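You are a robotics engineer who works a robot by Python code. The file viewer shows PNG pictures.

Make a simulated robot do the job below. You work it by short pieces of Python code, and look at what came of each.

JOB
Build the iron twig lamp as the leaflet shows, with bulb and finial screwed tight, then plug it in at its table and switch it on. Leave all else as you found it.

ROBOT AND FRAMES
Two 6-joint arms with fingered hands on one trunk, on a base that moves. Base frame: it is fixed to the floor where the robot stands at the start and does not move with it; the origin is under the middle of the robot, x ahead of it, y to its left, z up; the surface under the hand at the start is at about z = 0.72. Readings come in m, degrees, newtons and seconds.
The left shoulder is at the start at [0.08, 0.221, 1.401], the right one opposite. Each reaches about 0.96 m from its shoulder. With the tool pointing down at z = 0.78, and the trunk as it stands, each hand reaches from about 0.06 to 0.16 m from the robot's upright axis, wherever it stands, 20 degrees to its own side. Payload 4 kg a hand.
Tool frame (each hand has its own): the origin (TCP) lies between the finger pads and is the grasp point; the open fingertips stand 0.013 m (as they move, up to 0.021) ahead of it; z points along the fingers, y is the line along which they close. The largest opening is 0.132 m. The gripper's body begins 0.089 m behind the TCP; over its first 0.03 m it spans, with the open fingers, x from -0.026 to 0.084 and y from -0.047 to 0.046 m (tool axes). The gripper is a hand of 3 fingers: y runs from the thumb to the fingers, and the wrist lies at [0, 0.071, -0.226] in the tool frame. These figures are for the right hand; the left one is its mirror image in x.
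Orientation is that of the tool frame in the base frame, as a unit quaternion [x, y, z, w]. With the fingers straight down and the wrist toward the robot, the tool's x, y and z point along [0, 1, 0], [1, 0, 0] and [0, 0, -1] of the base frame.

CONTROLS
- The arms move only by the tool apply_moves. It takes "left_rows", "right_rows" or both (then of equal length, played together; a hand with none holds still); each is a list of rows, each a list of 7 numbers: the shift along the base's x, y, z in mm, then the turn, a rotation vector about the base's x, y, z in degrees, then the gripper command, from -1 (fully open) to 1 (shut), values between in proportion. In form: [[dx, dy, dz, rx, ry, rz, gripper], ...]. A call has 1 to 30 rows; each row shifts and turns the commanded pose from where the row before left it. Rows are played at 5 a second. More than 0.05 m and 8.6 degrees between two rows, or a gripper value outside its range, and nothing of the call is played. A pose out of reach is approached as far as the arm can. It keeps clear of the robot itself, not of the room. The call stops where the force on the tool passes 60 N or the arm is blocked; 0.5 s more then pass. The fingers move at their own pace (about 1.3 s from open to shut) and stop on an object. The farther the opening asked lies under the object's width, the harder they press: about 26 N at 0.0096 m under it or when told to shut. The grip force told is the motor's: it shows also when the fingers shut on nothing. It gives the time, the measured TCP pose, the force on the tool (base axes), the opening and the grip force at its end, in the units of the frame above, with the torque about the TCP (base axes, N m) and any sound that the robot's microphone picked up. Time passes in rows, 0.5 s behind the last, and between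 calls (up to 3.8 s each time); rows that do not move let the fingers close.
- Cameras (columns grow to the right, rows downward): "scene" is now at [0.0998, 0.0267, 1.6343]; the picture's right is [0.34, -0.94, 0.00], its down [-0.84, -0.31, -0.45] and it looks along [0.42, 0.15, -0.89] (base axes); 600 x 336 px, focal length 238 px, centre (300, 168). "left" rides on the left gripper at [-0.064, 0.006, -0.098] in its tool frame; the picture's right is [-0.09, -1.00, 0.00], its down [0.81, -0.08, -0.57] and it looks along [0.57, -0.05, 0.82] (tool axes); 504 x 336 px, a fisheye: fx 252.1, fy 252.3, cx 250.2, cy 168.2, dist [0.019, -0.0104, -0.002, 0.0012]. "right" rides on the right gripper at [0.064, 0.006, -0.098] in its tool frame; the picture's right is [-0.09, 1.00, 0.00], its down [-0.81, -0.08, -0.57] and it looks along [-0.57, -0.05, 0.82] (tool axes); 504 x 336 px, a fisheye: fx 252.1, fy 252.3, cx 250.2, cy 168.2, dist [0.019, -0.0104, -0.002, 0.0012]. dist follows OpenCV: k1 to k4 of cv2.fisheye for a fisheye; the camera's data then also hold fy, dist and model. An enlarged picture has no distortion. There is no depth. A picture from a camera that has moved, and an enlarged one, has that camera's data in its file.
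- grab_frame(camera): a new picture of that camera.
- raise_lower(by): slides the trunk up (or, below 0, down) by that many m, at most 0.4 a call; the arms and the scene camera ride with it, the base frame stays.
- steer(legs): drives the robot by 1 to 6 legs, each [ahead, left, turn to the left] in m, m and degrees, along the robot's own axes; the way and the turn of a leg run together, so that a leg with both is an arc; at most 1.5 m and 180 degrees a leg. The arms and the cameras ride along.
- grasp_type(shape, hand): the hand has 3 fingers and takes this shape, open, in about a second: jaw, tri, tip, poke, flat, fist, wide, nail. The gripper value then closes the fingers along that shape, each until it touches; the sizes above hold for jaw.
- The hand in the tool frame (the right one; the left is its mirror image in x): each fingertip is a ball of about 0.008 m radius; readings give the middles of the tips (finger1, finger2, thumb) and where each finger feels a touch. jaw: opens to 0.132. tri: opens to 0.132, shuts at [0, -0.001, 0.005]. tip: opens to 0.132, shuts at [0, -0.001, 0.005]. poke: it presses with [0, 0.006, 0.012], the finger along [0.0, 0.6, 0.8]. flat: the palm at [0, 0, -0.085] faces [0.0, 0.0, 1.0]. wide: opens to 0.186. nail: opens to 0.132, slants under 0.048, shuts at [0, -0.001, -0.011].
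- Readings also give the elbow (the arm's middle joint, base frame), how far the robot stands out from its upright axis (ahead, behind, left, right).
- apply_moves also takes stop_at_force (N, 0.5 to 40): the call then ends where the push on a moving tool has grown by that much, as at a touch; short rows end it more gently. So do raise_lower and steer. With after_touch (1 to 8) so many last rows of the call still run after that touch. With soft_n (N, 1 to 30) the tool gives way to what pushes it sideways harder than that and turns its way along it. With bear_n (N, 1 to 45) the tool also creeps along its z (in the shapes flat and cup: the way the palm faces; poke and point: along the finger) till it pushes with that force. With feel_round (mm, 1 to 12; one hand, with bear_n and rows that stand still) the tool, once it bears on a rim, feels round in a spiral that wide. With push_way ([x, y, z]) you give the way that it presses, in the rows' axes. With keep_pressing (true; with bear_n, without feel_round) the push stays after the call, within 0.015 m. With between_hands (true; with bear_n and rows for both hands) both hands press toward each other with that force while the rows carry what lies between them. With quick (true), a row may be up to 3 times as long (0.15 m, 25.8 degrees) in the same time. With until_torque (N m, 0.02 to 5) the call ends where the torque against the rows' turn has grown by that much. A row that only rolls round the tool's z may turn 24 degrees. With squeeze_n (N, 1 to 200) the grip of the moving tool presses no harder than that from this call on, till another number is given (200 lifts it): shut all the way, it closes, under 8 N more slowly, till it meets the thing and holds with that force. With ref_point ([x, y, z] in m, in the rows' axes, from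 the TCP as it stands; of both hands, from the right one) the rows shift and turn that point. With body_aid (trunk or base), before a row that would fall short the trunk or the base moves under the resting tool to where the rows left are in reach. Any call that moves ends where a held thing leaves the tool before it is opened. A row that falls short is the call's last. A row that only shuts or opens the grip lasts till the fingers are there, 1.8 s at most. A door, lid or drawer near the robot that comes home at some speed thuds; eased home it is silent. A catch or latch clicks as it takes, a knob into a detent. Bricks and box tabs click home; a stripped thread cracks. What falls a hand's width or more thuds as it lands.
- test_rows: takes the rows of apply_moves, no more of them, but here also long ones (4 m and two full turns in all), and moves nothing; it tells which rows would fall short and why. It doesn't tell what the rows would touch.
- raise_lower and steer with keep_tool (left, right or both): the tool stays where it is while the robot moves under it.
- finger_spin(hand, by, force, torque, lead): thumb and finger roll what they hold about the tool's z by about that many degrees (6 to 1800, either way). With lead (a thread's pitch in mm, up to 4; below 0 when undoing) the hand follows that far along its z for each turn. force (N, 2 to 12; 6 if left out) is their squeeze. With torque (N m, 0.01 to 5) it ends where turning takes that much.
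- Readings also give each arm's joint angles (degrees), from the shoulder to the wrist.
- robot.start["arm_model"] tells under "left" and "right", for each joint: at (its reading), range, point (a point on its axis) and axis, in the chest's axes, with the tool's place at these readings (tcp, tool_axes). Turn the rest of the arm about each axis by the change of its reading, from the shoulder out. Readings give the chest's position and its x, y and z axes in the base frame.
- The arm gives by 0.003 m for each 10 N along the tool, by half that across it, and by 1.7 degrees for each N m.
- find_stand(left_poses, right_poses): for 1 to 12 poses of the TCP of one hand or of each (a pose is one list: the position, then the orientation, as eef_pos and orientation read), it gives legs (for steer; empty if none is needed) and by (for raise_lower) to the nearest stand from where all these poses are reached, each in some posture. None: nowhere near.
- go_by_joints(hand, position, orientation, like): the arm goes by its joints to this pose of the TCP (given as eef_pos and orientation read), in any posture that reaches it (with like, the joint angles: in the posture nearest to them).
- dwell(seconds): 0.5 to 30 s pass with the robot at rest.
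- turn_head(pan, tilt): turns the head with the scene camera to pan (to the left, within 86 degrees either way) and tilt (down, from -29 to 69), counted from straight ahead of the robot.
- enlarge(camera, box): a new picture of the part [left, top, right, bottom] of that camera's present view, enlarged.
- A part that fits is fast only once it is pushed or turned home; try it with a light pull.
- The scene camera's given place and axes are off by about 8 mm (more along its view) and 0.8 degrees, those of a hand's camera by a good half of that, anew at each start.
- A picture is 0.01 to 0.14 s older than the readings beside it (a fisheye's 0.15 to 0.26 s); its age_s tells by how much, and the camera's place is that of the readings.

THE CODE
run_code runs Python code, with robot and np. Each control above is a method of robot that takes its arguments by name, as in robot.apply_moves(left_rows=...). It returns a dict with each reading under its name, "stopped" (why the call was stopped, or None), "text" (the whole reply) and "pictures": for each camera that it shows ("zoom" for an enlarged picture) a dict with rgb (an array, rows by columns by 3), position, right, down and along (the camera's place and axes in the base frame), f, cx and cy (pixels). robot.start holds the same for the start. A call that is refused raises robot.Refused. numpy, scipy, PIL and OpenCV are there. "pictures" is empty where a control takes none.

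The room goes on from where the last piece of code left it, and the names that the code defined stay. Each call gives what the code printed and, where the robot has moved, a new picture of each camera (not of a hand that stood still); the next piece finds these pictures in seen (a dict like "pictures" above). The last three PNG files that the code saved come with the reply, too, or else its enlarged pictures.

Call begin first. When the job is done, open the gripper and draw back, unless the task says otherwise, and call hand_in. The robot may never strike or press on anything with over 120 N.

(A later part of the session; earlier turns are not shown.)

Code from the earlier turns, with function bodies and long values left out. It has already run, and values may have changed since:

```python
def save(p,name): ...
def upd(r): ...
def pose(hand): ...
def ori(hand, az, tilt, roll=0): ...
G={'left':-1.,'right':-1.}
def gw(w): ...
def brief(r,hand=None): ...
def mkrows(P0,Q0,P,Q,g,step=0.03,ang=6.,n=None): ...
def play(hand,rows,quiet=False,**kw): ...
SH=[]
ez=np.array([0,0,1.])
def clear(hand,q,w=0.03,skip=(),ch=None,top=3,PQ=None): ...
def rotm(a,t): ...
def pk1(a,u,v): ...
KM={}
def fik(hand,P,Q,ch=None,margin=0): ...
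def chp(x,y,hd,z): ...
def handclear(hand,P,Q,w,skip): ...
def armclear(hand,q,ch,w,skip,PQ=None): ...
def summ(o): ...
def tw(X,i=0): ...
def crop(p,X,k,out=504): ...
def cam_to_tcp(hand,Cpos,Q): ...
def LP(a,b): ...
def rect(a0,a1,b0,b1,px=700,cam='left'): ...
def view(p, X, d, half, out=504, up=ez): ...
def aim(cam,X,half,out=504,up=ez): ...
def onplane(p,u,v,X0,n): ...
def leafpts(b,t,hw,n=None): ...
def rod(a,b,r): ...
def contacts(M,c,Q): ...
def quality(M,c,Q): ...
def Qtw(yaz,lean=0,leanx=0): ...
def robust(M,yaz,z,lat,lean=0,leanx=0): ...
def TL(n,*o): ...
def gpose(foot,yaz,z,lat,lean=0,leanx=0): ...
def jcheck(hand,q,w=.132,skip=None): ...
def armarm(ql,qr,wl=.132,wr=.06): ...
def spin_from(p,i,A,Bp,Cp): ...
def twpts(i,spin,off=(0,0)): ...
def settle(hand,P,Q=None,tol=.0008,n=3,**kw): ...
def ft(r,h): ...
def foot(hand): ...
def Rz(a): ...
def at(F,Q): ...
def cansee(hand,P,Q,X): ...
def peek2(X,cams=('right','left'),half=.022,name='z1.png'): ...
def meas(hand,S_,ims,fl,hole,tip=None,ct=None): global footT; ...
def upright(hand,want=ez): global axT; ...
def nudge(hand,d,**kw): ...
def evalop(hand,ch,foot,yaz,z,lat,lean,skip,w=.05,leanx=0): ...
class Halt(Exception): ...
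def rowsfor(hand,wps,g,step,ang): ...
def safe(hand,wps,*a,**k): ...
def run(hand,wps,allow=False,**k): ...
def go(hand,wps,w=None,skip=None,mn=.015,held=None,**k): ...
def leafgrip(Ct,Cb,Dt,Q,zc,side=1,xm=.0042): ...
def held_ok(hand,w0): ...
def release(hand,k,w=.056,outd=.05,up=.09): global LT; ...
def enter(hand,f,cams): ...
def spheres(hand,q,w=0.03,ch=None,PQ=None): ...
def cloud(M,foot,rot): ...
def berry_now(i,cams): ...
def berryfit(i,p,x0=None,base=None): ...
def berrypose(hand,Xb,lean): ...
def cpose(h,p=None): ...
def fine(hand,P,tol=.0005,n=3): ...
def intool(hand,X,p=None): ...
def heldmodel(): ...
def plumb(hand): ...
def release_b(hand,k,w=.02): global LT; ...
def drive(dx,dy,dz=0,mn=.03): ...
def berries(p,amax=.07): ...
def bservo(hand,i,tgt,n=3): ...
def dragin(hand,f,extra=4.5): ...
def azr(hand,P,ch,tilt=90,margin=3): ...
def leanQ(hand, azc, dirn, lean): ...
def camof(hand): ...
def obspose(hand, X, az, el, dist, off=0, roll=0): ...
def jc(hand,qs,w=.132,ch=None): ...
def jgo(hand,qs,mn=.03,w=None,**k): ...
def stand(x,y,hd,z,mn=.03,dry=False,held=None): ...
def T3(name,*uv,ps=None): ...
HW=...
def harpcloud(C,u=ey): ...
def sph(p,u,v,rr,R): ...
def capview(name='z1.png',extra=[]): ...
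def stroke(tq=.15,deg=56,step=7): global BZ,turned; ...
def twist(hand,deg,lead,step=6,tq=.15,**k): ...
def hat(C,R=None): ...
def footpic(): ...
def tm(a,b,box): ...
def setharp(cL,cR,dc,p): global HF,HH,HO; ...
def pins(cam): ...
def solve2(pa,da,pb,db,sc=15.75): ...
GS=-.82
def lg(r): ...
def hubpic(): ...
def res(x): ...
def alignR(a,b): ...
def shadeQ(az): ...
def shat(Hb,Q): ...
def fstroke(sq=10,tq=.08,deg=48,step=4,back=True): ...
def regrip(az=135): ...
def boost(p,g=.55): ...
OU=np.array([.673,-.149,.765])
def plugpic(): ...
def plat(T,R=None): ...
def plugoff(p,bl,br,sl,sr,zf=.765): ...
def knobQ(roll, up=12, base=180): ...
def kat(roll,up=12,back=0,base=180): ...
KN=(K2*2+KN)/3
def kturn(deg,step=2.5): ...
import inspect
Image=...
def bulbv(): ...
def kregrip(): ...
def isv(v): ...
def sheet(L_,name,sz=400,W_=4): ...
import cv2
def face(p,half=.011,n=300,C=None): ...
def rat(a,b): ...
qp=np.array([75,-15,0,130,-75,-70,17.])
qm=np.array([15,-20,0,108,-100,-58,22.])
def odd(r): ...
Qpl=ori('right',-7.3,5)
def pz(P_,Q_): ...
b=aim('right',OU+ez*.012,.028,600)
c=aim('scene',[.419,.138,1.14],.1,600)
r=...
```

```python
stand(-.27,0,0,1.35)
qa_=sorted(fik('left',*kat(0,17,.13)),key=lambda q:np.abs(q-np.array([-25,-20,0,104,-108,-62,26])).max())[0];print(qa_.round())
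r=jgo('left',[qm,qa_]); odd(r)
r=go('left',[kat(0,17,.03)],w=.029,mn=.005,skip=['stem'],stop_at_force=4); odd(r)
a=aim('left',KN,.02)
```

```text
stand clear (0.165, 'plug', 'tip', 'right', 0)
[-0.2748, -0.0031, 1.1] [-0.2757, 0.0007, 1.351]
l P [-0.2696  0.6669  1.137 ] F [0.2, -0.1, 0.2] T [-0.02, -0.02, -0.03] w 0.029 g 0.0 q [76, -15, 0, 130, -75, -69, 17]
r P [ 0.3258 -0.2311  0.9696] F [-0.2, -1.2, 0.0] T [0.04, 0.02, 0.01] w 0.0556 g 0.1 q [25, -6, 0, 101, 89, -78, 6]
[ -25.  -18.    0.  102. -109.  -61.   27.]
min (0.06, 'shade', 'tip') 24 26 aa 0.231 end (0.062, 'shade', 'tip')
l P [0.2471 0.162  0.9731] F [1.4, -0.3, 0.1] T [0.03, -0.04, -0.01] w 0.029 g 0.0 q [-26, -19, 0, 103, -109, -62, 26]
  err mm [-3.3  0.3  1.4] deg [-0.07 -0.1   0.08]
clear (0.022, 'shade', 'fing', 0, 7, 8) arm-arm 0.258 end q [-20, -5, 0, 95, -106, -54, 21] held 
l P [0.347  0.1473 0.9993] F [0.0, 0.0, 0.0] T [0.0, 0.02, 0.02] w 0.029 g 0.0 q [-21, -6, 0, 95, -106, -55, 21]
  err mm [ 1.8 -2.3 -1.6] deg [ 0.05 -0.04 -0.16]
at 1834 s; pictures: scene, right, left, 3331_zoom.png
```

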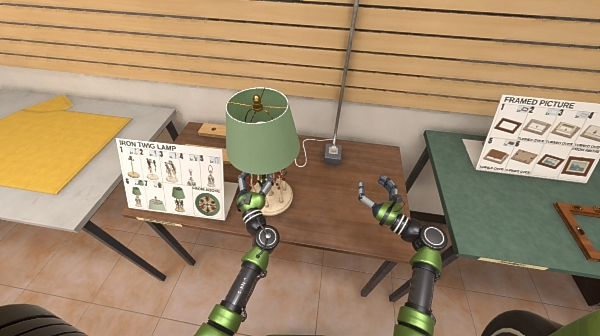

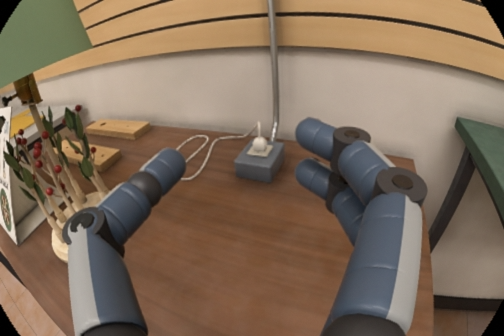

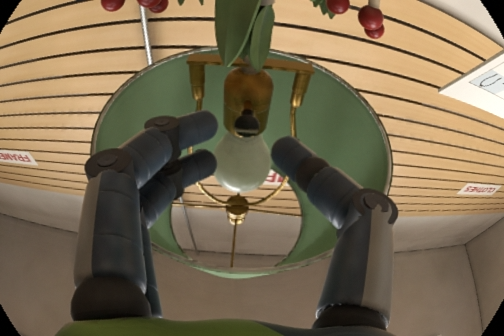

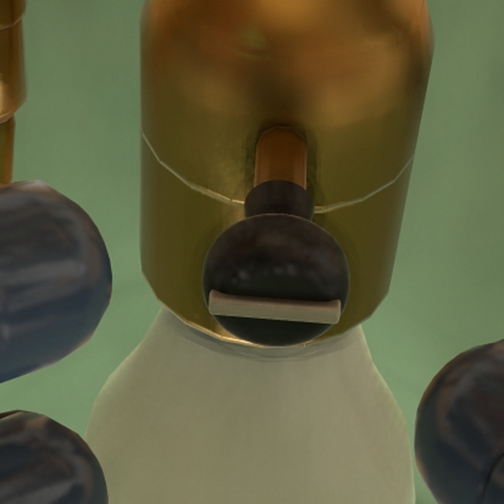

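```python
r=go('left',[kat(0,17),kat(28,17)],w=.029,mn=.005,skip=['stem'],ang=4,stop_at_force=4); odd(r)
def kcenter(roll):
    d=(kat(roll,17)[0]+np.array([.0004,.0006,0])-pose('left')[0])*1000
    if np.linalg.norm(d)>1.2: play('left',[[*(d/2),0,0,0,G['left']]]*2+[[0,0,0,0,0,0,G['left']]]*2)
kcenter(28)
a=aim('left',KN,.02)
r=play('left',[[0,0,0,0,0,0,1]]*8,squeeze_n=7); odd(r); print(r['left_touch'])
for i in range(4):
    r=kturn(-12); brief(r,'left'); odd(r)
    if r['stopped']: break
b=aim('left',KN,.02)
sheet([('a',face(a)),('b',face(b)),('b',b)],'/tmp/a.png',400,3)
```

```text
clear (0.008, 'shade', 'fing', 1, 8, 8) arm-arm 0.244 end q [-13, -2, 0, 89, -136, -48, 24] held 
l P [0.3728 0.1481 1.0122] F [0.0, 0.6, 0.2] T [-0.01, 0.0, 0.0] w 0.029 g 0.1 q [-14, -2, 0, 90, -135, -48, 22]
  err mm [-0.9  1.8  1.3] deg [-0.07  0.15  0.1 ]
l P [0.3756 0.1465 1.0117] F [0.0, 0.2, 0.1] T [-0.04, 0.01, -0.03] w 0.029 g 0.1 q [-14, -2, 0, 90, -135, -49, 23]
l P [0.3761 0.1466 1.0121] F [1.0, 2.5, 1.4] T [-0.02, -0.03, 0.04] w 0.0067 g 6.7 q [-14, -2, 0, 90, -135, -49, 23]
[[-0.0068, 0.0059, 0.0016], [0.0068, 0.0058, 0.0051], [-0.0002, -0.006, 0.0042]]
l P [0.3753 0.1468 1.0105] F [0.0, 2.2, 3.2] T [0.02, -0.05, 0.02] w 0.0065 g 6.9 q [-16, -2, 0, 91, -122, -50, 20]
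l P [0.3745 0.1466 1.0099] F [0.0, 2.2, 4.3] T [0.0, 0.02, 0.02] w 0.0065 g 7.7 q [-19, -2, 0, 92, -109, -53, 19]
l P [0.3743 0.1463 1.0094] F [1.0, 3.4, 3.3] T [-0.01, -0.01, 0.02] w 0.0064 g 6.5 q [-21, -2, 0, 94, -97, -55, 19]
l P [0.3761 0.1458 1.0077] F [-0.2, 3.9, 3.7] T [-0.03, -0.03, 0.0] w 0.0066 g 6.9 q [-22, -1, 0, 97, -86, -58, 19]
at 1848 s; pictures: scene, left, a.png
```

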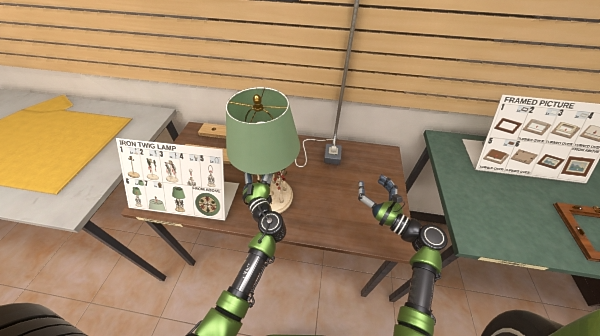

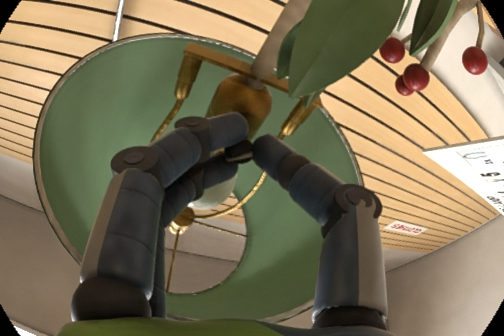

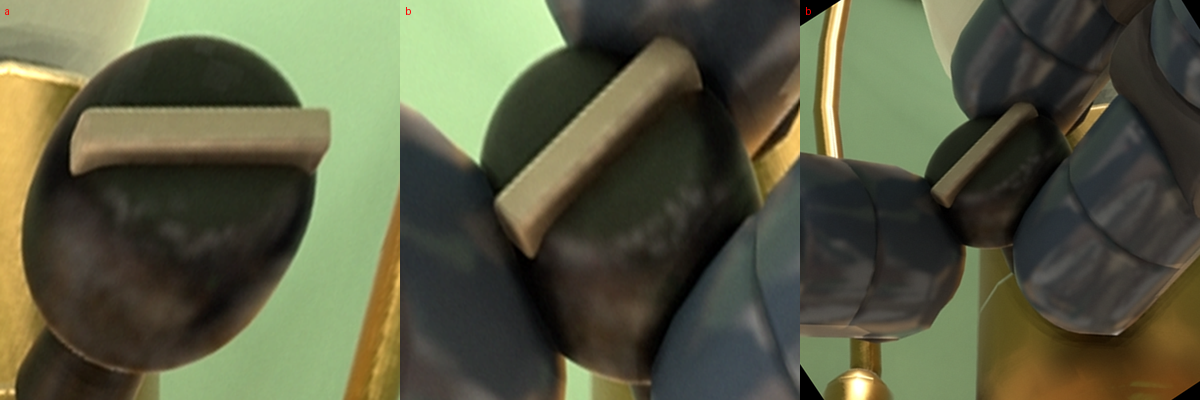

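```python
r=play('left',[[0,0,0,0,0,0,gw(.027)]]*5,quiet=True); odd(r)
r=go('left',[kat(5,17),kat(30,17)],w=.027,mn=.005,skip=['stem'],ang=4,stop_at_force=4); odd(r)
a=aim('left',KN,.02)
r=play('left',[[0,0,0,0,0,0,1]]*8,squeeze_n=7); odd(r); print(r['left_touch'])
L_=[('a',face(a))]
for d in [-15,-15,-10,-7.5,-7.5]:
    r=kturn(d); brief(r,'left'); odd(r)
    L_.append((d,face(aim('left',KN,.02))))
    if r['stopped']: break
sheet(L_,'/tmp/a.png',300,6)
```

```text
clear (0.006, 'shade', 'fing', 1, 7, 7) arm-arm 0.228 end q [-13, -2, 0, 89, -138, -48, 24] held 
l P [0.3722 0.1465 1.0114] F [-0.6, 0.1, 0.8] T [0.0, -0.04, 0.0] w 0.0266 g 0.0 q [-13, -3, 0, 90, -136, -48, 22]
  err mm [-1.5  0.1  0.4] deg [-0.66  0.37 -0.02]
l P [0.3725 0.1466 1.0115] F [0.8, 0.7, 1.5] T [-0.01, 0.0, 0.05] w 0.0067 g 7.3 q [-13, -3, 0, 90, -136, -48, 22]
[[-0.0068, 0.0078, 0.0037], [0.0044, 0.0047, 0.0055], [-0.001, -0.006, 0.0055]]
l P [0.3724 0.147  1.0109] F [0.3, 0.0, 2.3] T [0.0, 0.01, 0.02] w 0.006 g 7.0 q [-17, -2, 0, 91, -120, -51, 21]
l P [0.3722 0.1469 1.0098] F [0.7, 1.6, 3.1] T [-0.01, 0.0, 0.02] w 0.0063 g 7.9 q [-20, -2, 0, 93, -105, -54, 19]
l P [0.3721 0.1466 1.0093] F [0.6, 2.5, 3.3] T [0.01, 0.0, 0.06] w 0.0063 g 7.3 q [-22, -2, 0, 95, -95, -56, 19]
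l P [0.3732 0.1461 1.0102] F [-0.1, 2.2, 2.8] T [-0.03, -0.04, 0.05] w 0.0063 g 7.1 q [-22, -2, 0, 97, -88, -57, 19]
heard click
   ! ['heard: click']
l P [0.3731 0.1456 1.0099] F [0.1, 2.5, 2.8] T [0.0, -0.01, 0.05] w 0.0063 g 7.1 q [-23, -2, 0, 99, -81, -58, 19]
at 1865 s; pictures: scene, left, a.png
```

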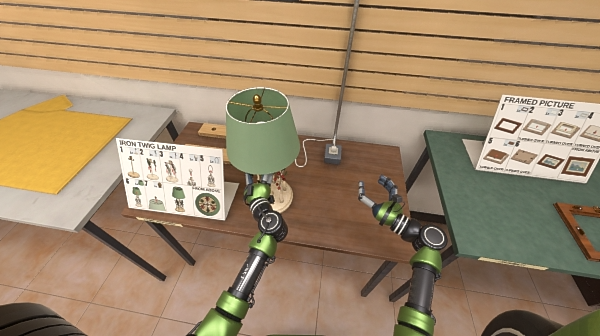

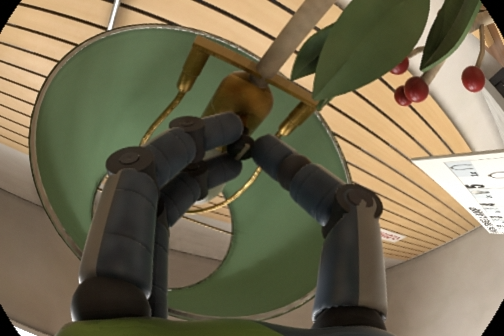

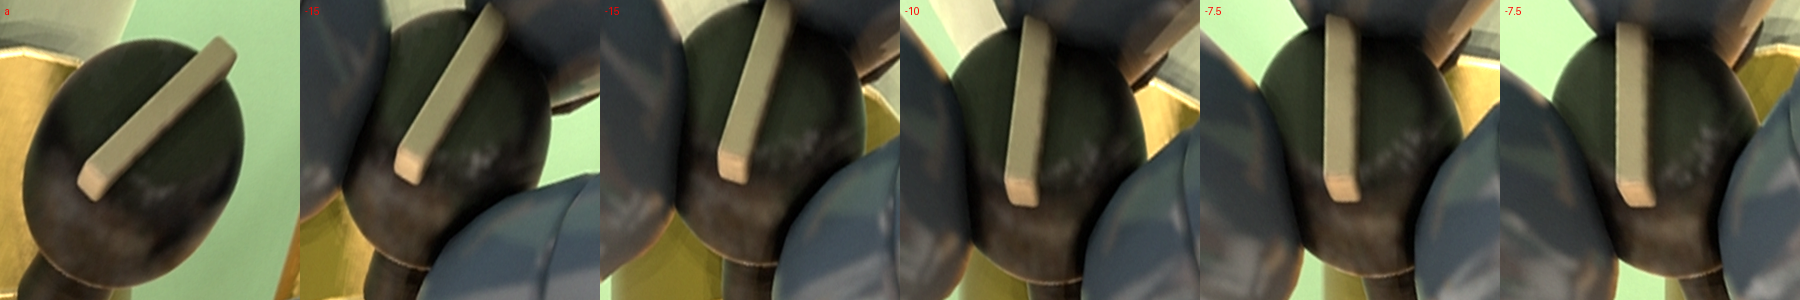

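```python
r=play('left',[[0,0,0,0,0,0,gw(.029)]]*5,quiet=True); odd(r)
r=go('left',[kat(0,17)],w=.029,mn=.004,skip=['stem'],ang=4,stop_at_force=4); odd(r)
r=go('left',[kat(0,17,.13)],w=.029,mn=.005,skip=['stem'],stop_at_force=4); odd(r)
r=jgo('left',[qm,qp]); odd(r)
chF=chp(-.28,.21,-25,1.583)
for P_,az in [((.421,.328,1.29),110),((.421,.138,1.27),135),((.421,.138,1.2215),135),((.421,.138,1.2215),95),((.421,.138,1.2215),145)]:
    print(P_,az,[np.round(q).astype(int).tolist() for q in fik('left',np.array(P_),ori('left',az,90),chF,.5)])
print(KM['left']['rg'].tolist());print(KM['right']['rg'].tolist())
BC=np.array([.4197,.1364,1.097])
for s_ in [(-.28,.21,-25,1.583),(-.2,.15,0,1.583),(-.2,.0,0,1.45),(-.2,-.1,20,1.45),(-.15,-.1,30,1.4),(-.15,-.2,40,1.4)]:
    for az in [45,60,75]:
        for rl in [0,180]:
            s=fik('right',BC,ori('right',az,0,rl),chp(*s_),.5)
            if s: print(s_,az,rl,[np.round(q).astype(int).tolist() for q in s])
```

```text
clear (0.008, 'shade', 'fing', 0, 1, 7) arm-arm 0.225 end q [-19, -2, 0, 92, -105, -53, 20] held 
l P [0.3738 0.1458 1.0104] F [0.4, -0.6, 1.1] T [-0.01, -0.04, 0.0] w 0.0298 g 0.0 q [-20, -2, 0, 93, -105, -53, 19]
  err mm [ 0.1 -0.2  0.7] deg [-0.19  0.22 -0.11]
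clear (0.019, 'shade', 'fing', 0, 1, 10) arm-arm 0.251 end q [-25, -19, 0, 102, -109, -61, 27] held 
l P [0.2494 0.1608 0.9711] F [-0.3, 0.5, 0.1] T [0.02, -0.02, 0.01] w 0.0298 g 0.1 q [-25, -19, 0, 102, -110, -61, 27]
  err mm [-1.  -1.  -0.6] deg [ 0.26 -0.29 -0.03]
min (0.06, 'shade', 'tip') 0 26 aa 0.233 end (0.184, 'table', 'elbow')
l P [-0.2725  0.669   1.1371] F [0.2, 0.2, 0.9] T [0.0, 0.0, 0.0] w 0.0298 g 0.0 q [76, -15, 0, 130, -74, -69, 17]
  err mm [-0.4  4.1 -1.1] deg [ 0.11  0.07 -0.17]
(0.421, 0.328, 1.29) 110 [[16, 31, 0, 108, 162, 102, 19], [16, 31, 0, 108, -18, -102, -161]]
(0.421, 0.138, 1.27) 135 [[-5, 40, 0, 86, 139, 109, 55], [-5, 40, 0, 86, -41, -109, -125]]
(0.421, 0.138, 1.2215) 135 [[-5, 37, 0, 84, 140, 104, 60], [-5, 37, 0, 84, -40, -104, -120]]
(0.421, 0.138, 1.2215) 95 [[-2, 31, 0, 93, 160, 89, 26], [-2, 31, 0, 93, -20, -89, -154]]
(0.421, 0.138, 1.2215) 145 [[-6, 38, 0, 80, 137, 109, 67], [-6, 38, 0, 80, -43, -109, -113]]
[[-107.0, 107.0], [-66.0, 124.0], [0.0, 0.0], [2.0, 147.0], [-164.0, 164.0], [-115.0, 115.0], [-172.0, 172.0]]
[[-107.0, 107.0], [-66.0, 124.0], [0.0, 0.0], [2.0, 147.0], [-164.0, 164.0], [-115.0, 115.0], [-172.0, 172.0]]
(-0.28, 0.21, -25, 1.583) 45 180 [[-31, 32, 0, 31, 1, 27, -91]]
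(-0.2, 0.15, 0, 1.583) 45 0 [[0, 12, 0, 63, -89, 85, 165], [0, 12, 0, 63, 91, -85, -15]]
(-0.2, 0.15, 0, 1.583) 45 180 [[-17, -2, 0, 80, 44, 17, -133], [-17, -2, 0, 80, -136, -17, 47]]
(-0.2, 0.15, 0, 1.583) 60 0 [[3, 24, 0, 44, -95, 102, 158], [3, 24, 0, 44, 85, -102, -22]]
(-0.2, 0.15, 0, 1.583) 60 180 [[-8, 1, 0, 76, -45, 18, -46], [-8, 1, 0, 76, 135, -18, 134]]
(-0.2, 0.15, 0, 1.583) 75 180 [[-1, 9, 0, 67, -70, 36, -25], [-1, 9, 0, 67, 110, -36, 155]]
(-0.2, 0.0, 0, 1.45) 45 0 [[-19, 12, 0, 85, 87, -66, 8]]
(-0.2, 0.0, 0, 1.45) 45 180 [[-37, 5, 0, 93, 104, 33, 163], [-37, 5, 0, 93, -76, -33, -17]]
(-0.2, 0.0, 0, 1.45) 60 0 [[-15, 20, 0, 73, 90, -85, 4]]
(-0.2, 0.0, 0, 1.45) 60 180 [[-28, 6, 0, 93, 137, 12, 133], [-28, 6, 0, 93, -43, -12, -47]]
(-0.2, 0.0, 0, 1.45) 75 0 [[-13, 31, 0, 56, 89, -102, -3]]
(-0.2, 0.0, 0, 1.45) 75 180 [[-21, 10, 0, 88, -119, 16, 30], [-21, 10, 0, 88, 61, -16, -150]]
(-0.2, -0.1, 20, 1.45) 45 0 [[-10, 6, 0, 93, -96, 55, -169], [-10, 6, 0, 93, 84, -55, 11]]
(-0.2, -0.1, 20, 1.45) 45 180 [[-30, 4, 0, 95, 99, 46, 167], [-30, 4, 0, 95, -81, -46, -13]]
(-0.2, -0.1, 20, 1.45) 60 0 [[-4, 12, 0, 85, 88, -76, 7]]
(-0.2, -0.1, 20, 1.45) 60 180 [[-21, 2, 0, 97, 113, 23, 155], [-21, 2, 0, 97, -67, -23, -25]]
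(-0.2, -0.1, 20, 1.45) 75 0 [[-1, 21, 0, 72, 90, -94, 3]]
(-0.2, -0.1, 20, 1.45) 75 180 [[-13, 4, 0, 95, 15, -10, -105]]
(-0.15, -0.1, 30, 1.4) 45 0 [[-3, -6, 0, 114, -104, 55, -157], [-3, -6, 0, 114, 76, -55, 23]]
(-0.15, -0.1, 30, 1.4) 45 180 [[-27, -6, 0, 114, 104, 54, 157], [-27, -6, 0, 114, -76, -54, -23]]
(-0.15, -0.1, 30, 1.4) 60 0 [[5, 0, 0, 108, -95, 76, -161], [5, 0, 0, 108, 85, -76, 19]]
(-0.15, -0.1, 30, 1.4) 60 180 [[-17, -9, 0, 117, 122, 32, 143], [-17, -9, 0, 117, -58, -32, -37]]
(-0.15, -0.1, 30, 1.4) 75 0 [[9, 8, 0, 98, -89, 94, -163], [9, 8, 0, 98, 91, -94, 17]]
(-0.15, -0.1, 30, 1.4) 75 180 [[-6, -7, 0, 116, -3, -19, -88]]
(-0.15, -0.2, 40, 1.4) 45 0 [[-4, -2, 0, 111, -110, 44, -153], [-4, -2, 0, 111, 70, -44, 27]]
(-0.15, -0.2, 40, 1.4) 45 180 [[-26, 1, 0, 107, 100, 62, 159], [-26, 1, 0, 107, -80, -62, -21]]
(-0.15, -0.2, 40, 1.4) 60 0 [[4, 2, 0, 106, -99, 66, -160], [4, 2, 0, 106, 81, -66, 20]]
(-0.15, -0.2, 40, 1.4) 60 180 [[-17, -3, 0, 111, 113, 41, 151], [-17, -3, 0, 111, -67, -41, -29]]
(-0.15, -0.2, 40, 1.4) 75 0 [[10, 10, 0, 97, -92, 85, -164], [10, 10, 0, 97, 88, -85, 16]]
(-0.15, -0.2, 40, 1.4) 75 180 [[-7, -3, 0, 112, 146, 22, 122], [-7, -3, 0, 112, -34, -22, -58]]
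at 1882 s; pictures: scene, left
```

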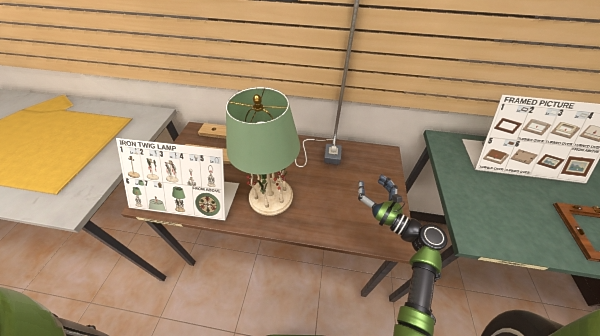

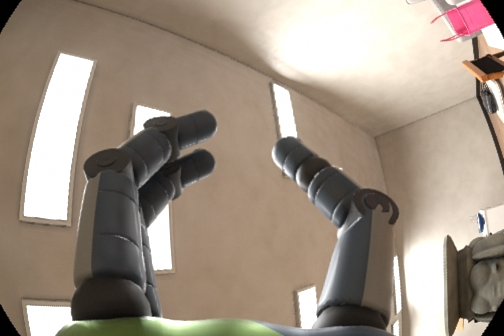

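```python
stand(-.28,.21,-25,1.583)
upd(robot.turn_head(pan=15,tilt=50))
q1_=sorted(fik('left',np.array([.38,.36,1.33]),ori('left',125,90)),key=lambda q:q[5])[0];print(q1_.round())
qmid=np.array([55,10,0,125,-45,-85,-70.])
print(jc('left',[qmid,q1_],.03))
r=jgo('left',[qmid,q1_]); odd(r)
```

```text
stand clear (0.166, 'table', 'elbow', 'right', 0)
[-0.2774, 0.208, -25.1] [-0.2773, 0.2132, 1.5806]
l P [0.02   0.8117 1.3689] F [0.9, 0.3, -0.7] T [-0.02, -0.01, 0.02] w 0.0298 g 0.0 q [76, -15, 0, 130, -74, -69, 17]
r P [ 0.1597 -0.2582  1.2024] F [-0.3, 1.1, 0.9] T [0.0, -0.01, -0.01] w 0.0556 g 0.1 q [25, -6, 0, 102, 89, -79, 6]
[  18.   32.    0.  117.  -28. -114. -157.]
min (0.16, 'shade', 'tip') 43 44 aa 0.241 end (0.16, 'shade', 'tip')
0.16
min (0.16, 'shade', 'tip') 43 44 aa 0.241 end (0.16, 'shade', 'tip')
l P [0.381  0.3607 1.3296] F [0.1, 0.4, -0.1] T [-0.02, 0.01, 0.0] w 0.0298 g 0.1 q [18, 32, 0, 118, -28, -114, -158]
  err mm [ 1.   0.6 -0.4] deg [ 0.16  0.3  -0.03]
at 1899 s; pictures: scene, right, left
```

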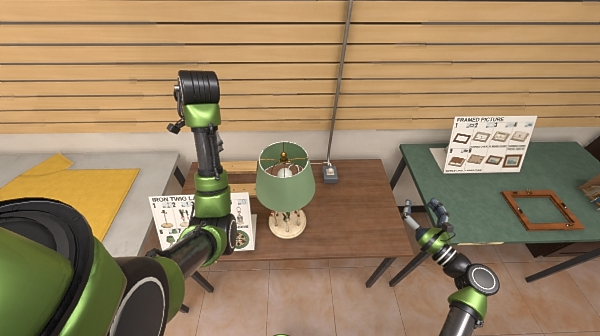

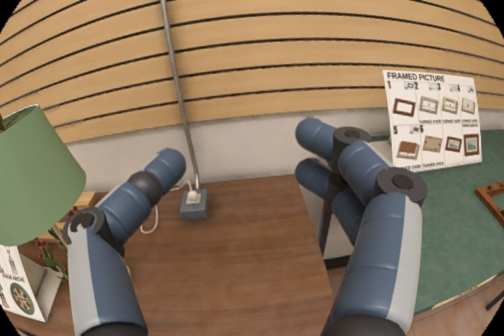

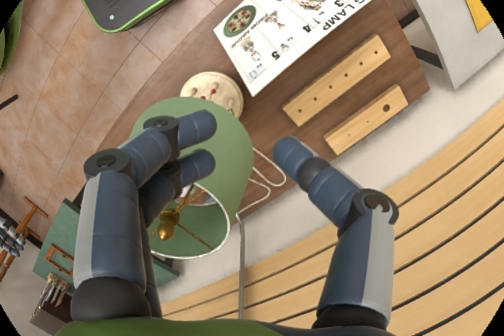

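```python
Po_,Qo_=SH[831]['tool']['right']
r=go('right',[(np.array([.22,-.08,1.235]),ori('right',20,-8)),(Po_,Qo_)],w=.056,skip=[],mn=.015); odd(r)
r=play('left',[[0,0,0,0,0,0,gw(.034)]]*3,quiet=True)
r=go('left',[(np.array([.421,.25,1.29]),ori('left',115,90)),(np.array([.4212,.1378,1.265]),ori('left',100,90))],w=.034,skip=[],mn=.012); odd(r)
FT=np.array([.4205,.138,1.215])
a=aim('right',FT,.04,600);b=aim('left',FT,.04,600)
sheet([('a',a),('b',b),('884',SH[884])],'/tmp/a.png',600,3)
```

```text
clear (0.062, 'shade', 'tip', 1, 12, 12) arm-arm 0.191 end q [-12, 9, 0, 85, 96, -85, -2] held 
r P [0.2803 0.058  1.2343] F [-0.5, -0.4, 0.1] T [0.03, 0.0, 0.02] w 0.0556 g 0.0 q [-12, 8, 0, 86, 96, -85, -2]
  err mm [ 1.   0.3 -0.2] deg [-0.08 -0.01 -0.13]
clear (0.021, 'lfin', 'tip', 1, 9, 9) arm-arm 0.097 end q [-3, 34, 0, 96, -24, -97, -152] held 
l P [0.4206 0.1385 1.2645] F [0.3, 0.3, -0.5] T [0.05, 0.01, 0.01] w 0.0341 g 0.0 q [-3, 34, 0, 98, -24, -98, -152]
  err mm [-0.6  0.7 -0.5] deg [-0.   -0.   -0.02]
at 1907 s; pictures: scene, right, left, a.png
```

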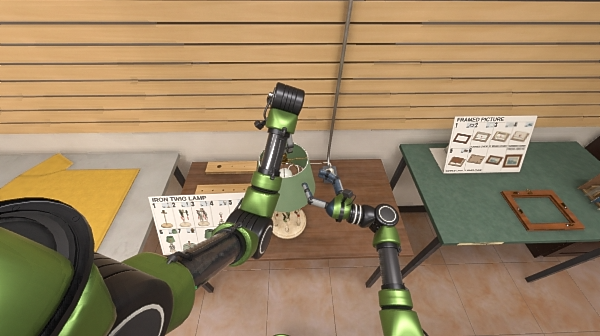

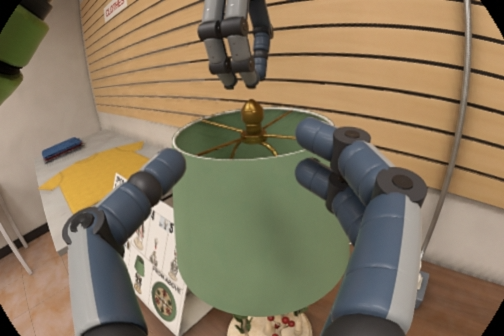

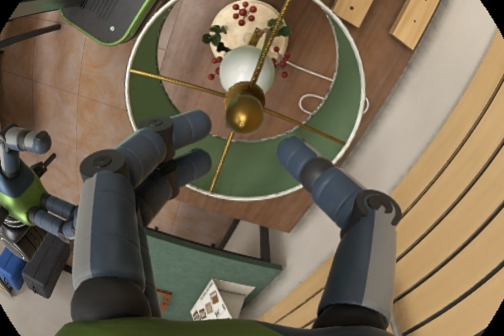

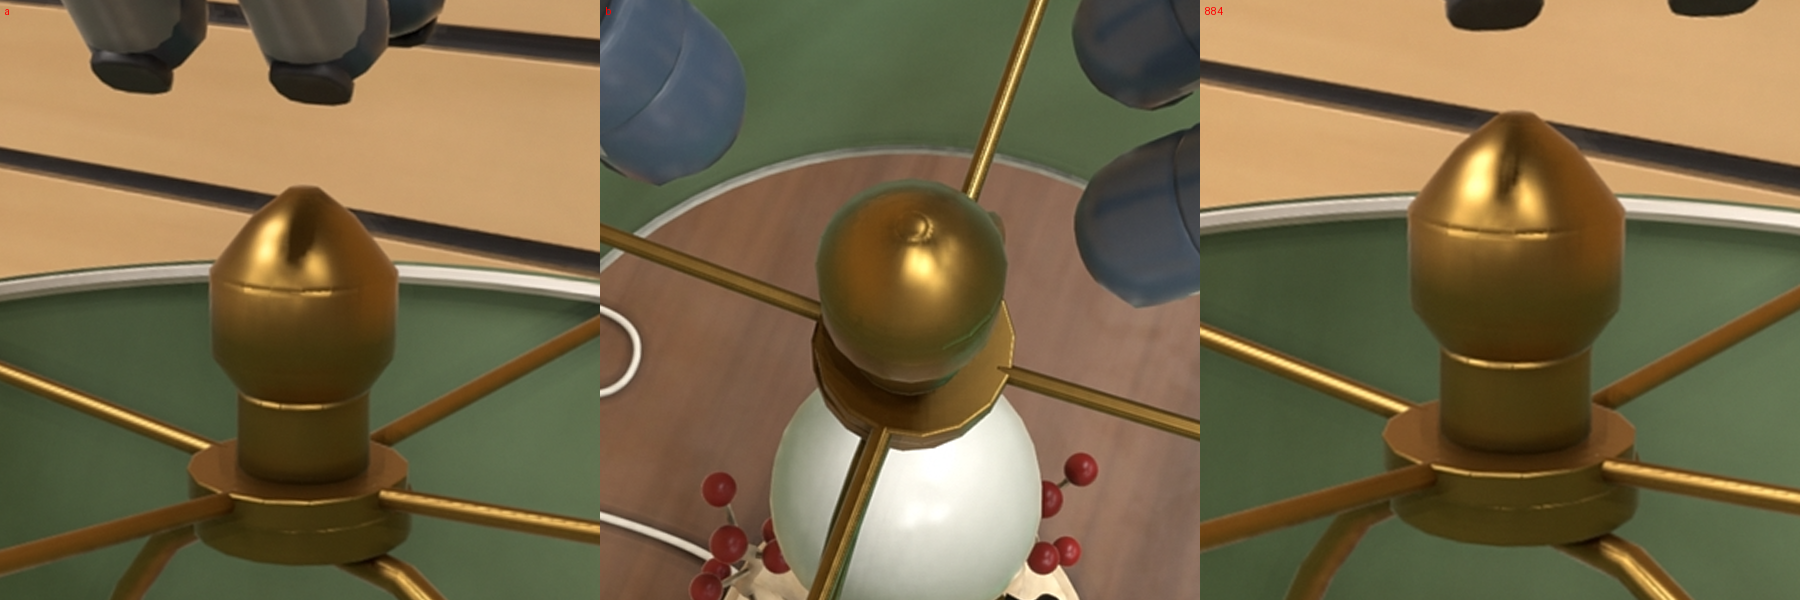

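```python
r=go('left',[(np.array([.4210,.1378,1.2215]),ori('left',100,90))],w=.034,skip=['lfin','shade','harp'],mn=.01,stop_at_force=3); odd(r)
r=play('left',[[0,0,0,0,0,0,1]]*6,squeeze_n=14); odd(r); print(r['left_touch'])
def FTm(hand,n=4):
    F=[];T=[]
    for i in range(n):
        r=upd(robot.dwell(seconds=.5));odd(r);F.append(r[hand+'_mean force'] if hand+'_mean force' in r else r[hand+'_contact_force']);T.append(r[hand+'_torque'])
    return np.mean(F,0).round(2),np.mean(T,0).round(3)
print([k for k in r.keys()])
print(FTm('left'))
```

```text
clear (0.082, 'lbulb', 'tip', 0, 3, 3) arm-arm 0.091 end q [-3, 31, 0, 94, -23, -92, -150] held 
l P [0.4217 0.1385 1.2204] F [0.6, -0.3, 0.7] T [-0.01, 0.01, 0.03] w 0.0341 g 0.0 q [-3, 31, 0, 95, -24, -92, -150]
  err mm [ 0.7  0.7 -1.1] deg [-0.   -0.   -0.02]
l P [0.4218 0.1389 1.2203] F [1.7, 0.8, -0.3] T [0.05, -0.03, -0.02] w 0.0177 g 9.7 q [-3, 31, 0, 95, -24, -92, -150]
[[-0.0086, 0.0131, 0.0047], [0.0067, 0.0123, 0.0046], [-0.0005, -0.0097, 0.0043]]
['stopped', 'text', 'clock', 'left_eef_pos', 'left_orientation', 'left_contact_force', 'left_mean force', 'left_torque', 'left_width', 'left_grasp_force', 'left_shape', 'left_fingertips', 'left_touch', 'left_joint angles', 'left_elbow', 'right_eef_pos', 'right_orientation', 'right_contact_force', 'right_mean force', 'right_torque', 'right_width', 'right_grasp_force', 'right_shape', 'right_fingertips', 'right_joint angles', 'right_elbow', "left joints allow a turn about the tool's z of", 'trunk travel left (down, up)', 'robot x, y, heading', 'stands out', 'chest position', 'chest axes', 'head pan, tilt', 'stops so far', 'pictures']
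(array([1.33, 0.33, 0.73]), array([ 0.007,  0.01 , -0.012]))
at 1913 s; pictures: scene, left
```

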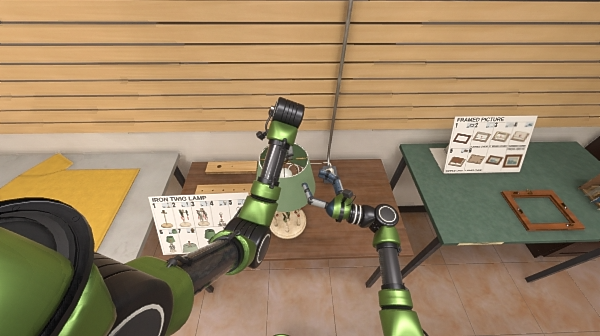

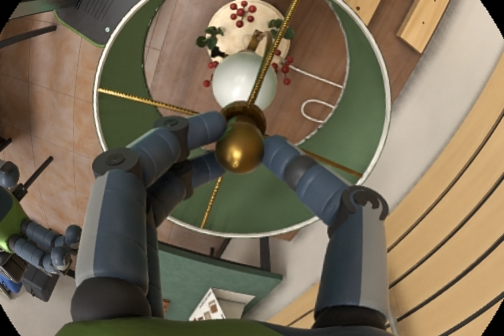

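```python
def fturn(deg,step=2,dz=0,**k):
    P_,Q_=pose('left');n=max(1,int(round(abs(deg)/step)))
    return play('left',[[0,0,dz/n,0,0,deg/n,1]]*n,ref_point=[float(x) for x in Q_@np.array([-.0005,.0018,0])],quiet=True,**k)
def yawof(hand): Q_=pose(hand)[1];return np.degrees(np.arctan2(Q_[1,1],Q_[0,1]))
a=aim('right',FT,.025,500)
for i in range(12):
    r=fturn(2);odd(r);F_,T_=FTm('left',2);print(round(yawof('left'),1),r['left_torque'][2],F_,T_,r['left_grasp_force'])
b=aim('right',FT,.025,500)
sheet([('a',a),('b',b)],'/tmp/a.png',500,2)
```

```text
-168.0 -0.04 [ 2.26 -0.28 -0.1 ] [-0.005 -0.01  -0.07 ] 13.8
   ! ['heard: pop']
-166.0 -0.09 [-0.34  0.26  0.01] [ 0.02   0.035 -0.07 ] 13.5
-164.2 -0.11 [ 0.02  0.28 -0.14] [ 0.015  0.03  -0.095] 13.9
-162.2 -0.15 [0.17 0.16 0.3 ] [ 0.005  0.035 -0.155] 14.2
-160.5 -0.15 [ 0.22  0.3  -0.02] [ 0.    -0.015 -0.175] 14.1
-158.2 -0.19 [0.   0.36 0.24] [-0.005  0.045 -0.18 ] 13.8
-156.2 -0.2 [-0.02  0.74  0.14] [ 0.005  0.03  -0.195] 14.0
-154.0 -0.18 [ 0.34  0.2  -0.04] [ 0.01   0.01  -0.165] 14.0
-152.3 -0.16 [ 0.18  0.68 -0.04] [ 0.01  -0.005 -0.18 ] 14.3
-150.1 -0.17 [0.38 0.08 0.07] [ 0.01  0.02 -0.17] 13.9
-148.2 -0.17 [ 0.08  0.18 -0.34] [ 0.015  0.02  -0.145] 14.2
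-146.4 -0.15 [0.11 0.41 0.04] [ 0.015 -0.02  -0.14 ] 13.5
at 1932 s; pictures: scene, left, a.png
```

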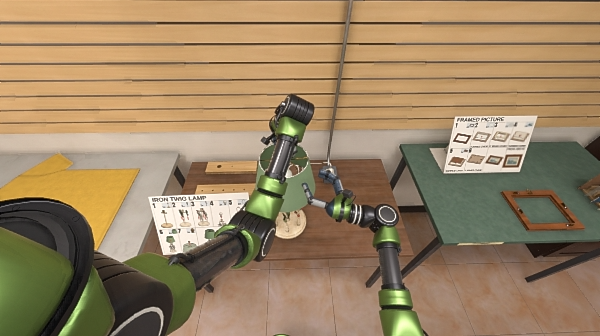

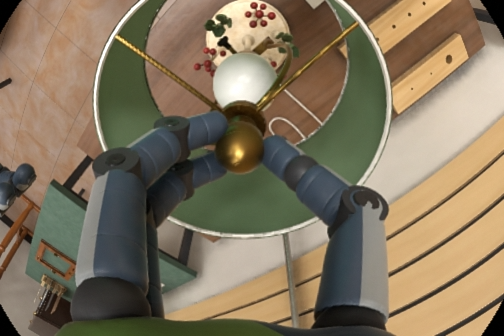

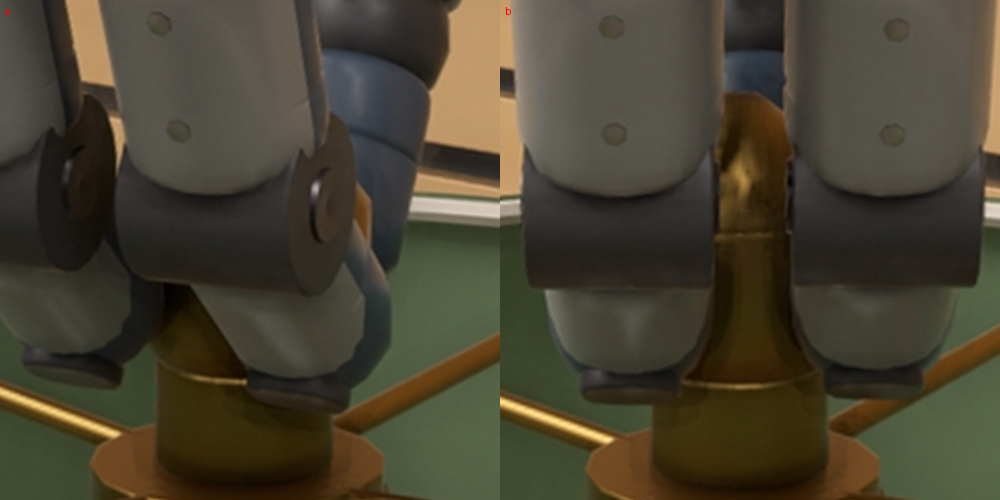

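```python
for i in range(7):
    r=fturn(3,1.5);odd(r);F_,T_=FTm('left',3);print(round(yawof('left'),1),r['left_torque'][2],F_,T_,r['left_grasp_force'])
print([l for l in r['text'].split('\n') if 'allow' in l], r['left_joint angles'])
```

```text
-143.3 -0.15 [0.1  0.54 0.01] [ 0.013  0.    -0.143] 14.7
-140.1 -0.13 [ 0.3   0.46 -0.11] [-0.01  -0.013 -0.14 ] 13.5
-137.0 -0.16 [ 0.18  0.53 -0.01] [-0.01 -0.02 -0.1 ] 14.2
-134.0 -0.11 [0.   0.21 0.12] [-0.007  0.007 -0.107] 13.8
-131.0 -0.08 [-0.01  0.57  0.04] [-0.013  0.    -0.08 ] 13.8
-128.1 -0.1 [ 0.22  0.44 -0.17] [-0.007 -0.003 -0.097] 13.9
-125.3 -0.11 [0.06 0.47 0.18] [ 0.023 -0.007 -0.09 ] 14.3
["left joints allow a turn about the tool's z of: [70.0, -10.0]"] [-6.0, 37.0, 0.0, 83.8, -43.3, -110.4, -113.8]
at 1948 s; pictures: scene, left
```

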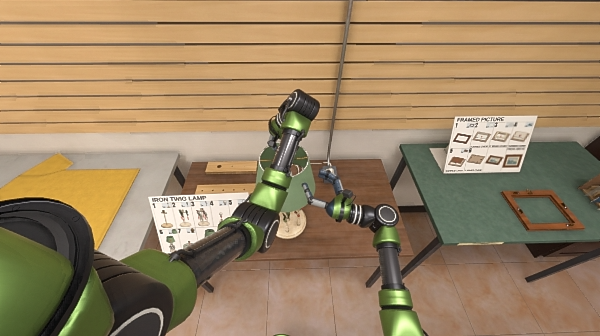

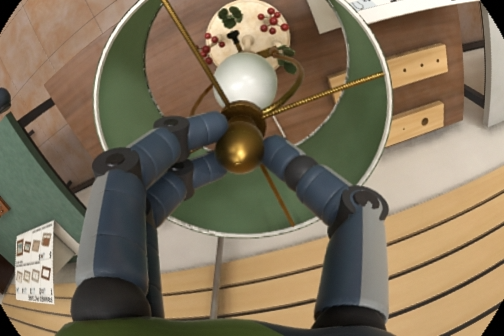

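```python
Vs=[view(SH[i],np.array([.4197,.1364,1.043]),None,.02,1400)['rgb'].astype('f4') for i in [575,581,587]]
g0=Vs[0].mean(2);msk=np.zeros_like(g0,'u1');msk[560:1000,20:200]=1;msk[560:1000,1200:1380]=1;msk[860:1100,200:1200]=1
out=[]
for V in Vs:
    w=np.eye(2,3,dtype='f4');g=V.mean(2)
    sh=cv2.minMaxLoc(cv2.matchTemplate(g,g0[860:1000,100:1300],cv2.TM_CCOEFF_NORMED))[3];w[0,2]=sh[0]-100;w[1,2]=sh[1]-860
    cc,w=cv2.findTransformECC(g0,g,w,cv2.MOTION_EUCLIDEAN,(3,100,1e-6),msk,5);print(cc,w.round(4).tolist())
    out.append(cv2.warpAffine(V,w,(1400,1400),flags=cv2.INTER_CUBIC+cv2.WARP_INVERSE_MAP))
rows_=[]
for V in out:
    l=V[560:860,150:450];r_=V[560:860,950:1250]
    t=np.hstack([l,r_]);rows_.append(cv2.resize(np.clip(255*(np.clip(t,0,255)/200)**.6,0,255).astype('u1'),None,fx=2,fy=2,interpolation=cv2.INTER_CUBIC))
M=np.vstack(rows_)
for y in range(0,M.shape[0],100): M[y,::6]=(0,255,255)
Image.fromarray(M).save('/tmp/old.png')
```

```text
1.0000000162436775 [[1.0, -0.0, 0.0], [0.0, 1.0, 0.0]]
0.9985980874453215 [[1.0, 0.000699999975040555, -4.150599956512451], [-0.000699999975040555, 1.0, -2.7520999908447266]]
0.9986985952536155 [[1.0, 0.0017000000225380063, -40.46160125732422], [-0.0017000000225380063, 1.0, -18.01580047607422]]
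at 1948 s; pictures: old.png
```

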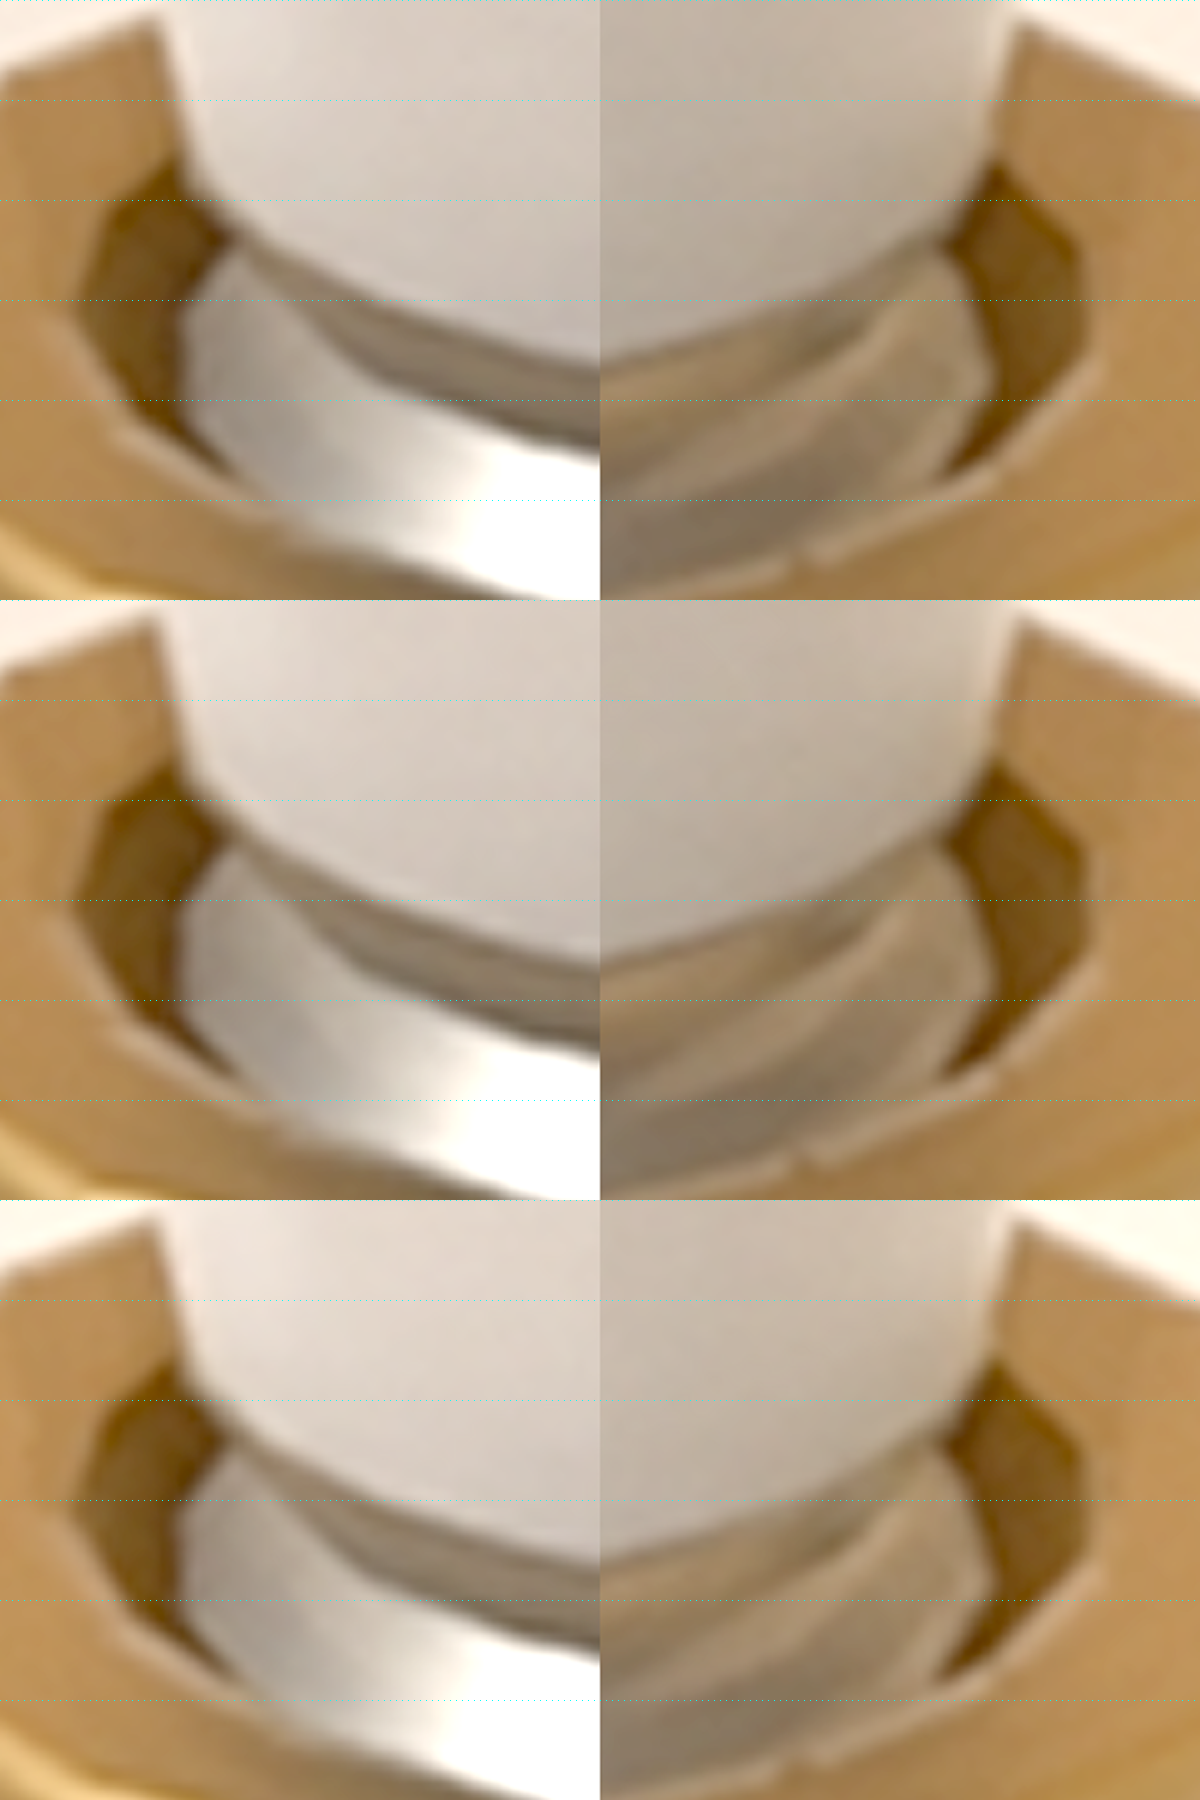

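```python
FP=np.array([.4215,.1385,1.2205]);uns=45
def ustroke(sq=9,deg=56,az0=90):
    global uns
    r=play('left',[[0,0,0,0,0,0,gw(.03)]]*3,quiet=True);odd(r)
    P0,Q0=pose('left');r=play('left',mkrows(P0,Q0,FP,ori('left',az0,90),gw(.03),.03,7)+[[0,0,0,0,0,0,gw(.03)]],quiet=True);odd(r)
    r=play('left',[[0,0,0,0,0,0,1]]*4,quiet=True,squeeze_n=sq);odd(r)
    y0=yawof('left');r=fturn(deg,4,dz=deg/360);odd(r);d=(yawof('left')-y0+180)%360-180;uns+=d
    print(round(uns),np.round(r['left_eef_pos'],4),r['left_contact_force'],r['left_torque'],r['left_width'],r['stopped'])
    return r
print(safe('left',[(FP,ori('left',90,90))],.03,['lfin','shade','harp'],.01))
for i in range(4):
    r=ustroke(sq=12 if i==0 else 8)
    if r['stopped']: break
b=aim('right',FT-ez*.01,.02,600);save(b,'/tmp/a.png')
```

```text
clear (0.08, 'lbulb', 'tip', 0, 1, 15) arm-arm 0.074 end q [-2, 30, 0, 96, -17, -89, -158] held 
True
   ! ['heard: snap']
   ! ['heard: pop']
101 [0.4226 0.1405 1.2205] [0.1, 0.8, -1.1] [0.02, 0.04, 0.0] 0.018 None
   ! ['heard: snap']
157 [0.4194 0.1395 1.2194] [1.1, -0.9, -0.4] [-0.03, 0.01, 0.0] 0.0194 None
   ! ['heard: pop']
213 [0.4213 0.1411 1.2213] [-0.2, -1.4, 0.8] [0.06, 0.01, -0.04] 0.0179 None
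269 [0.4215 0.1402 1.2198] [-0.3, -0.8, 0.3] [-0.02, 0.02, -0.02] 0.0165 None
at 1982 s; pictures: scene, a.png
```

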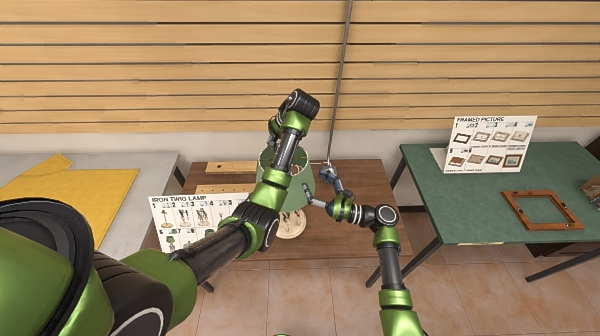

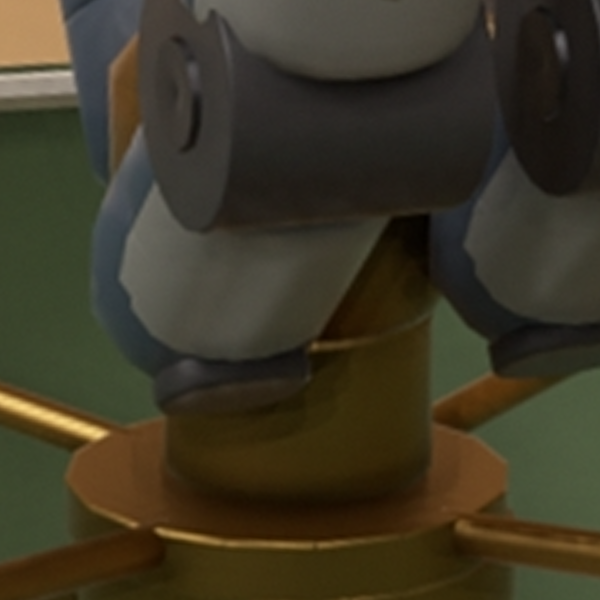

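```python
FP=np.array([.4212,.1375,1.2215])
for i in range(6):
    r=ustroke(sq=8)
    if r['stopped']: break
b=aim('right',FT-ez*.01,.02,600)
sheet([('now',b),('837',view(SH[837],FT-ez*.01,None,.02,600)),('833',view(SH[833],FT-ez*.01,None,.02,600))],'/tmp/a.png',600,3)
```

```text
325 [0.4201 0.1407 1.2223] [-0.8, -0.4, 0.3] [0.0, 0.05, -0.01] 0.0176 None
381 [0.422  0.1379 1.2219] [-0.2, -0.2, 0.7] [-0.01, 0.01, -0.04] 0.0168 None
437 [0.4195 0.1397 1.2209] [-0.7, 1.3, -0.6] [-0.03, -0.02, -0.03] 0.0167 None
492 [0.42   0.1395 1.222 ] [0.9, 0.5, -0.2] [0.03, 0.01, -0.04] 0.018 None
548 [0.4212 0.1386 1.2214] [-1.1, -0.6, 0.1] [0.01, 0.0, 0.02] 0.0165 None
604 [0.4227 0.1395 1.2204] [-0.2, -1.1, -1.2] [-0.03, 0.01, -0.04] 0.0179 None
at 2034 s; pictures: scene, a.png
```

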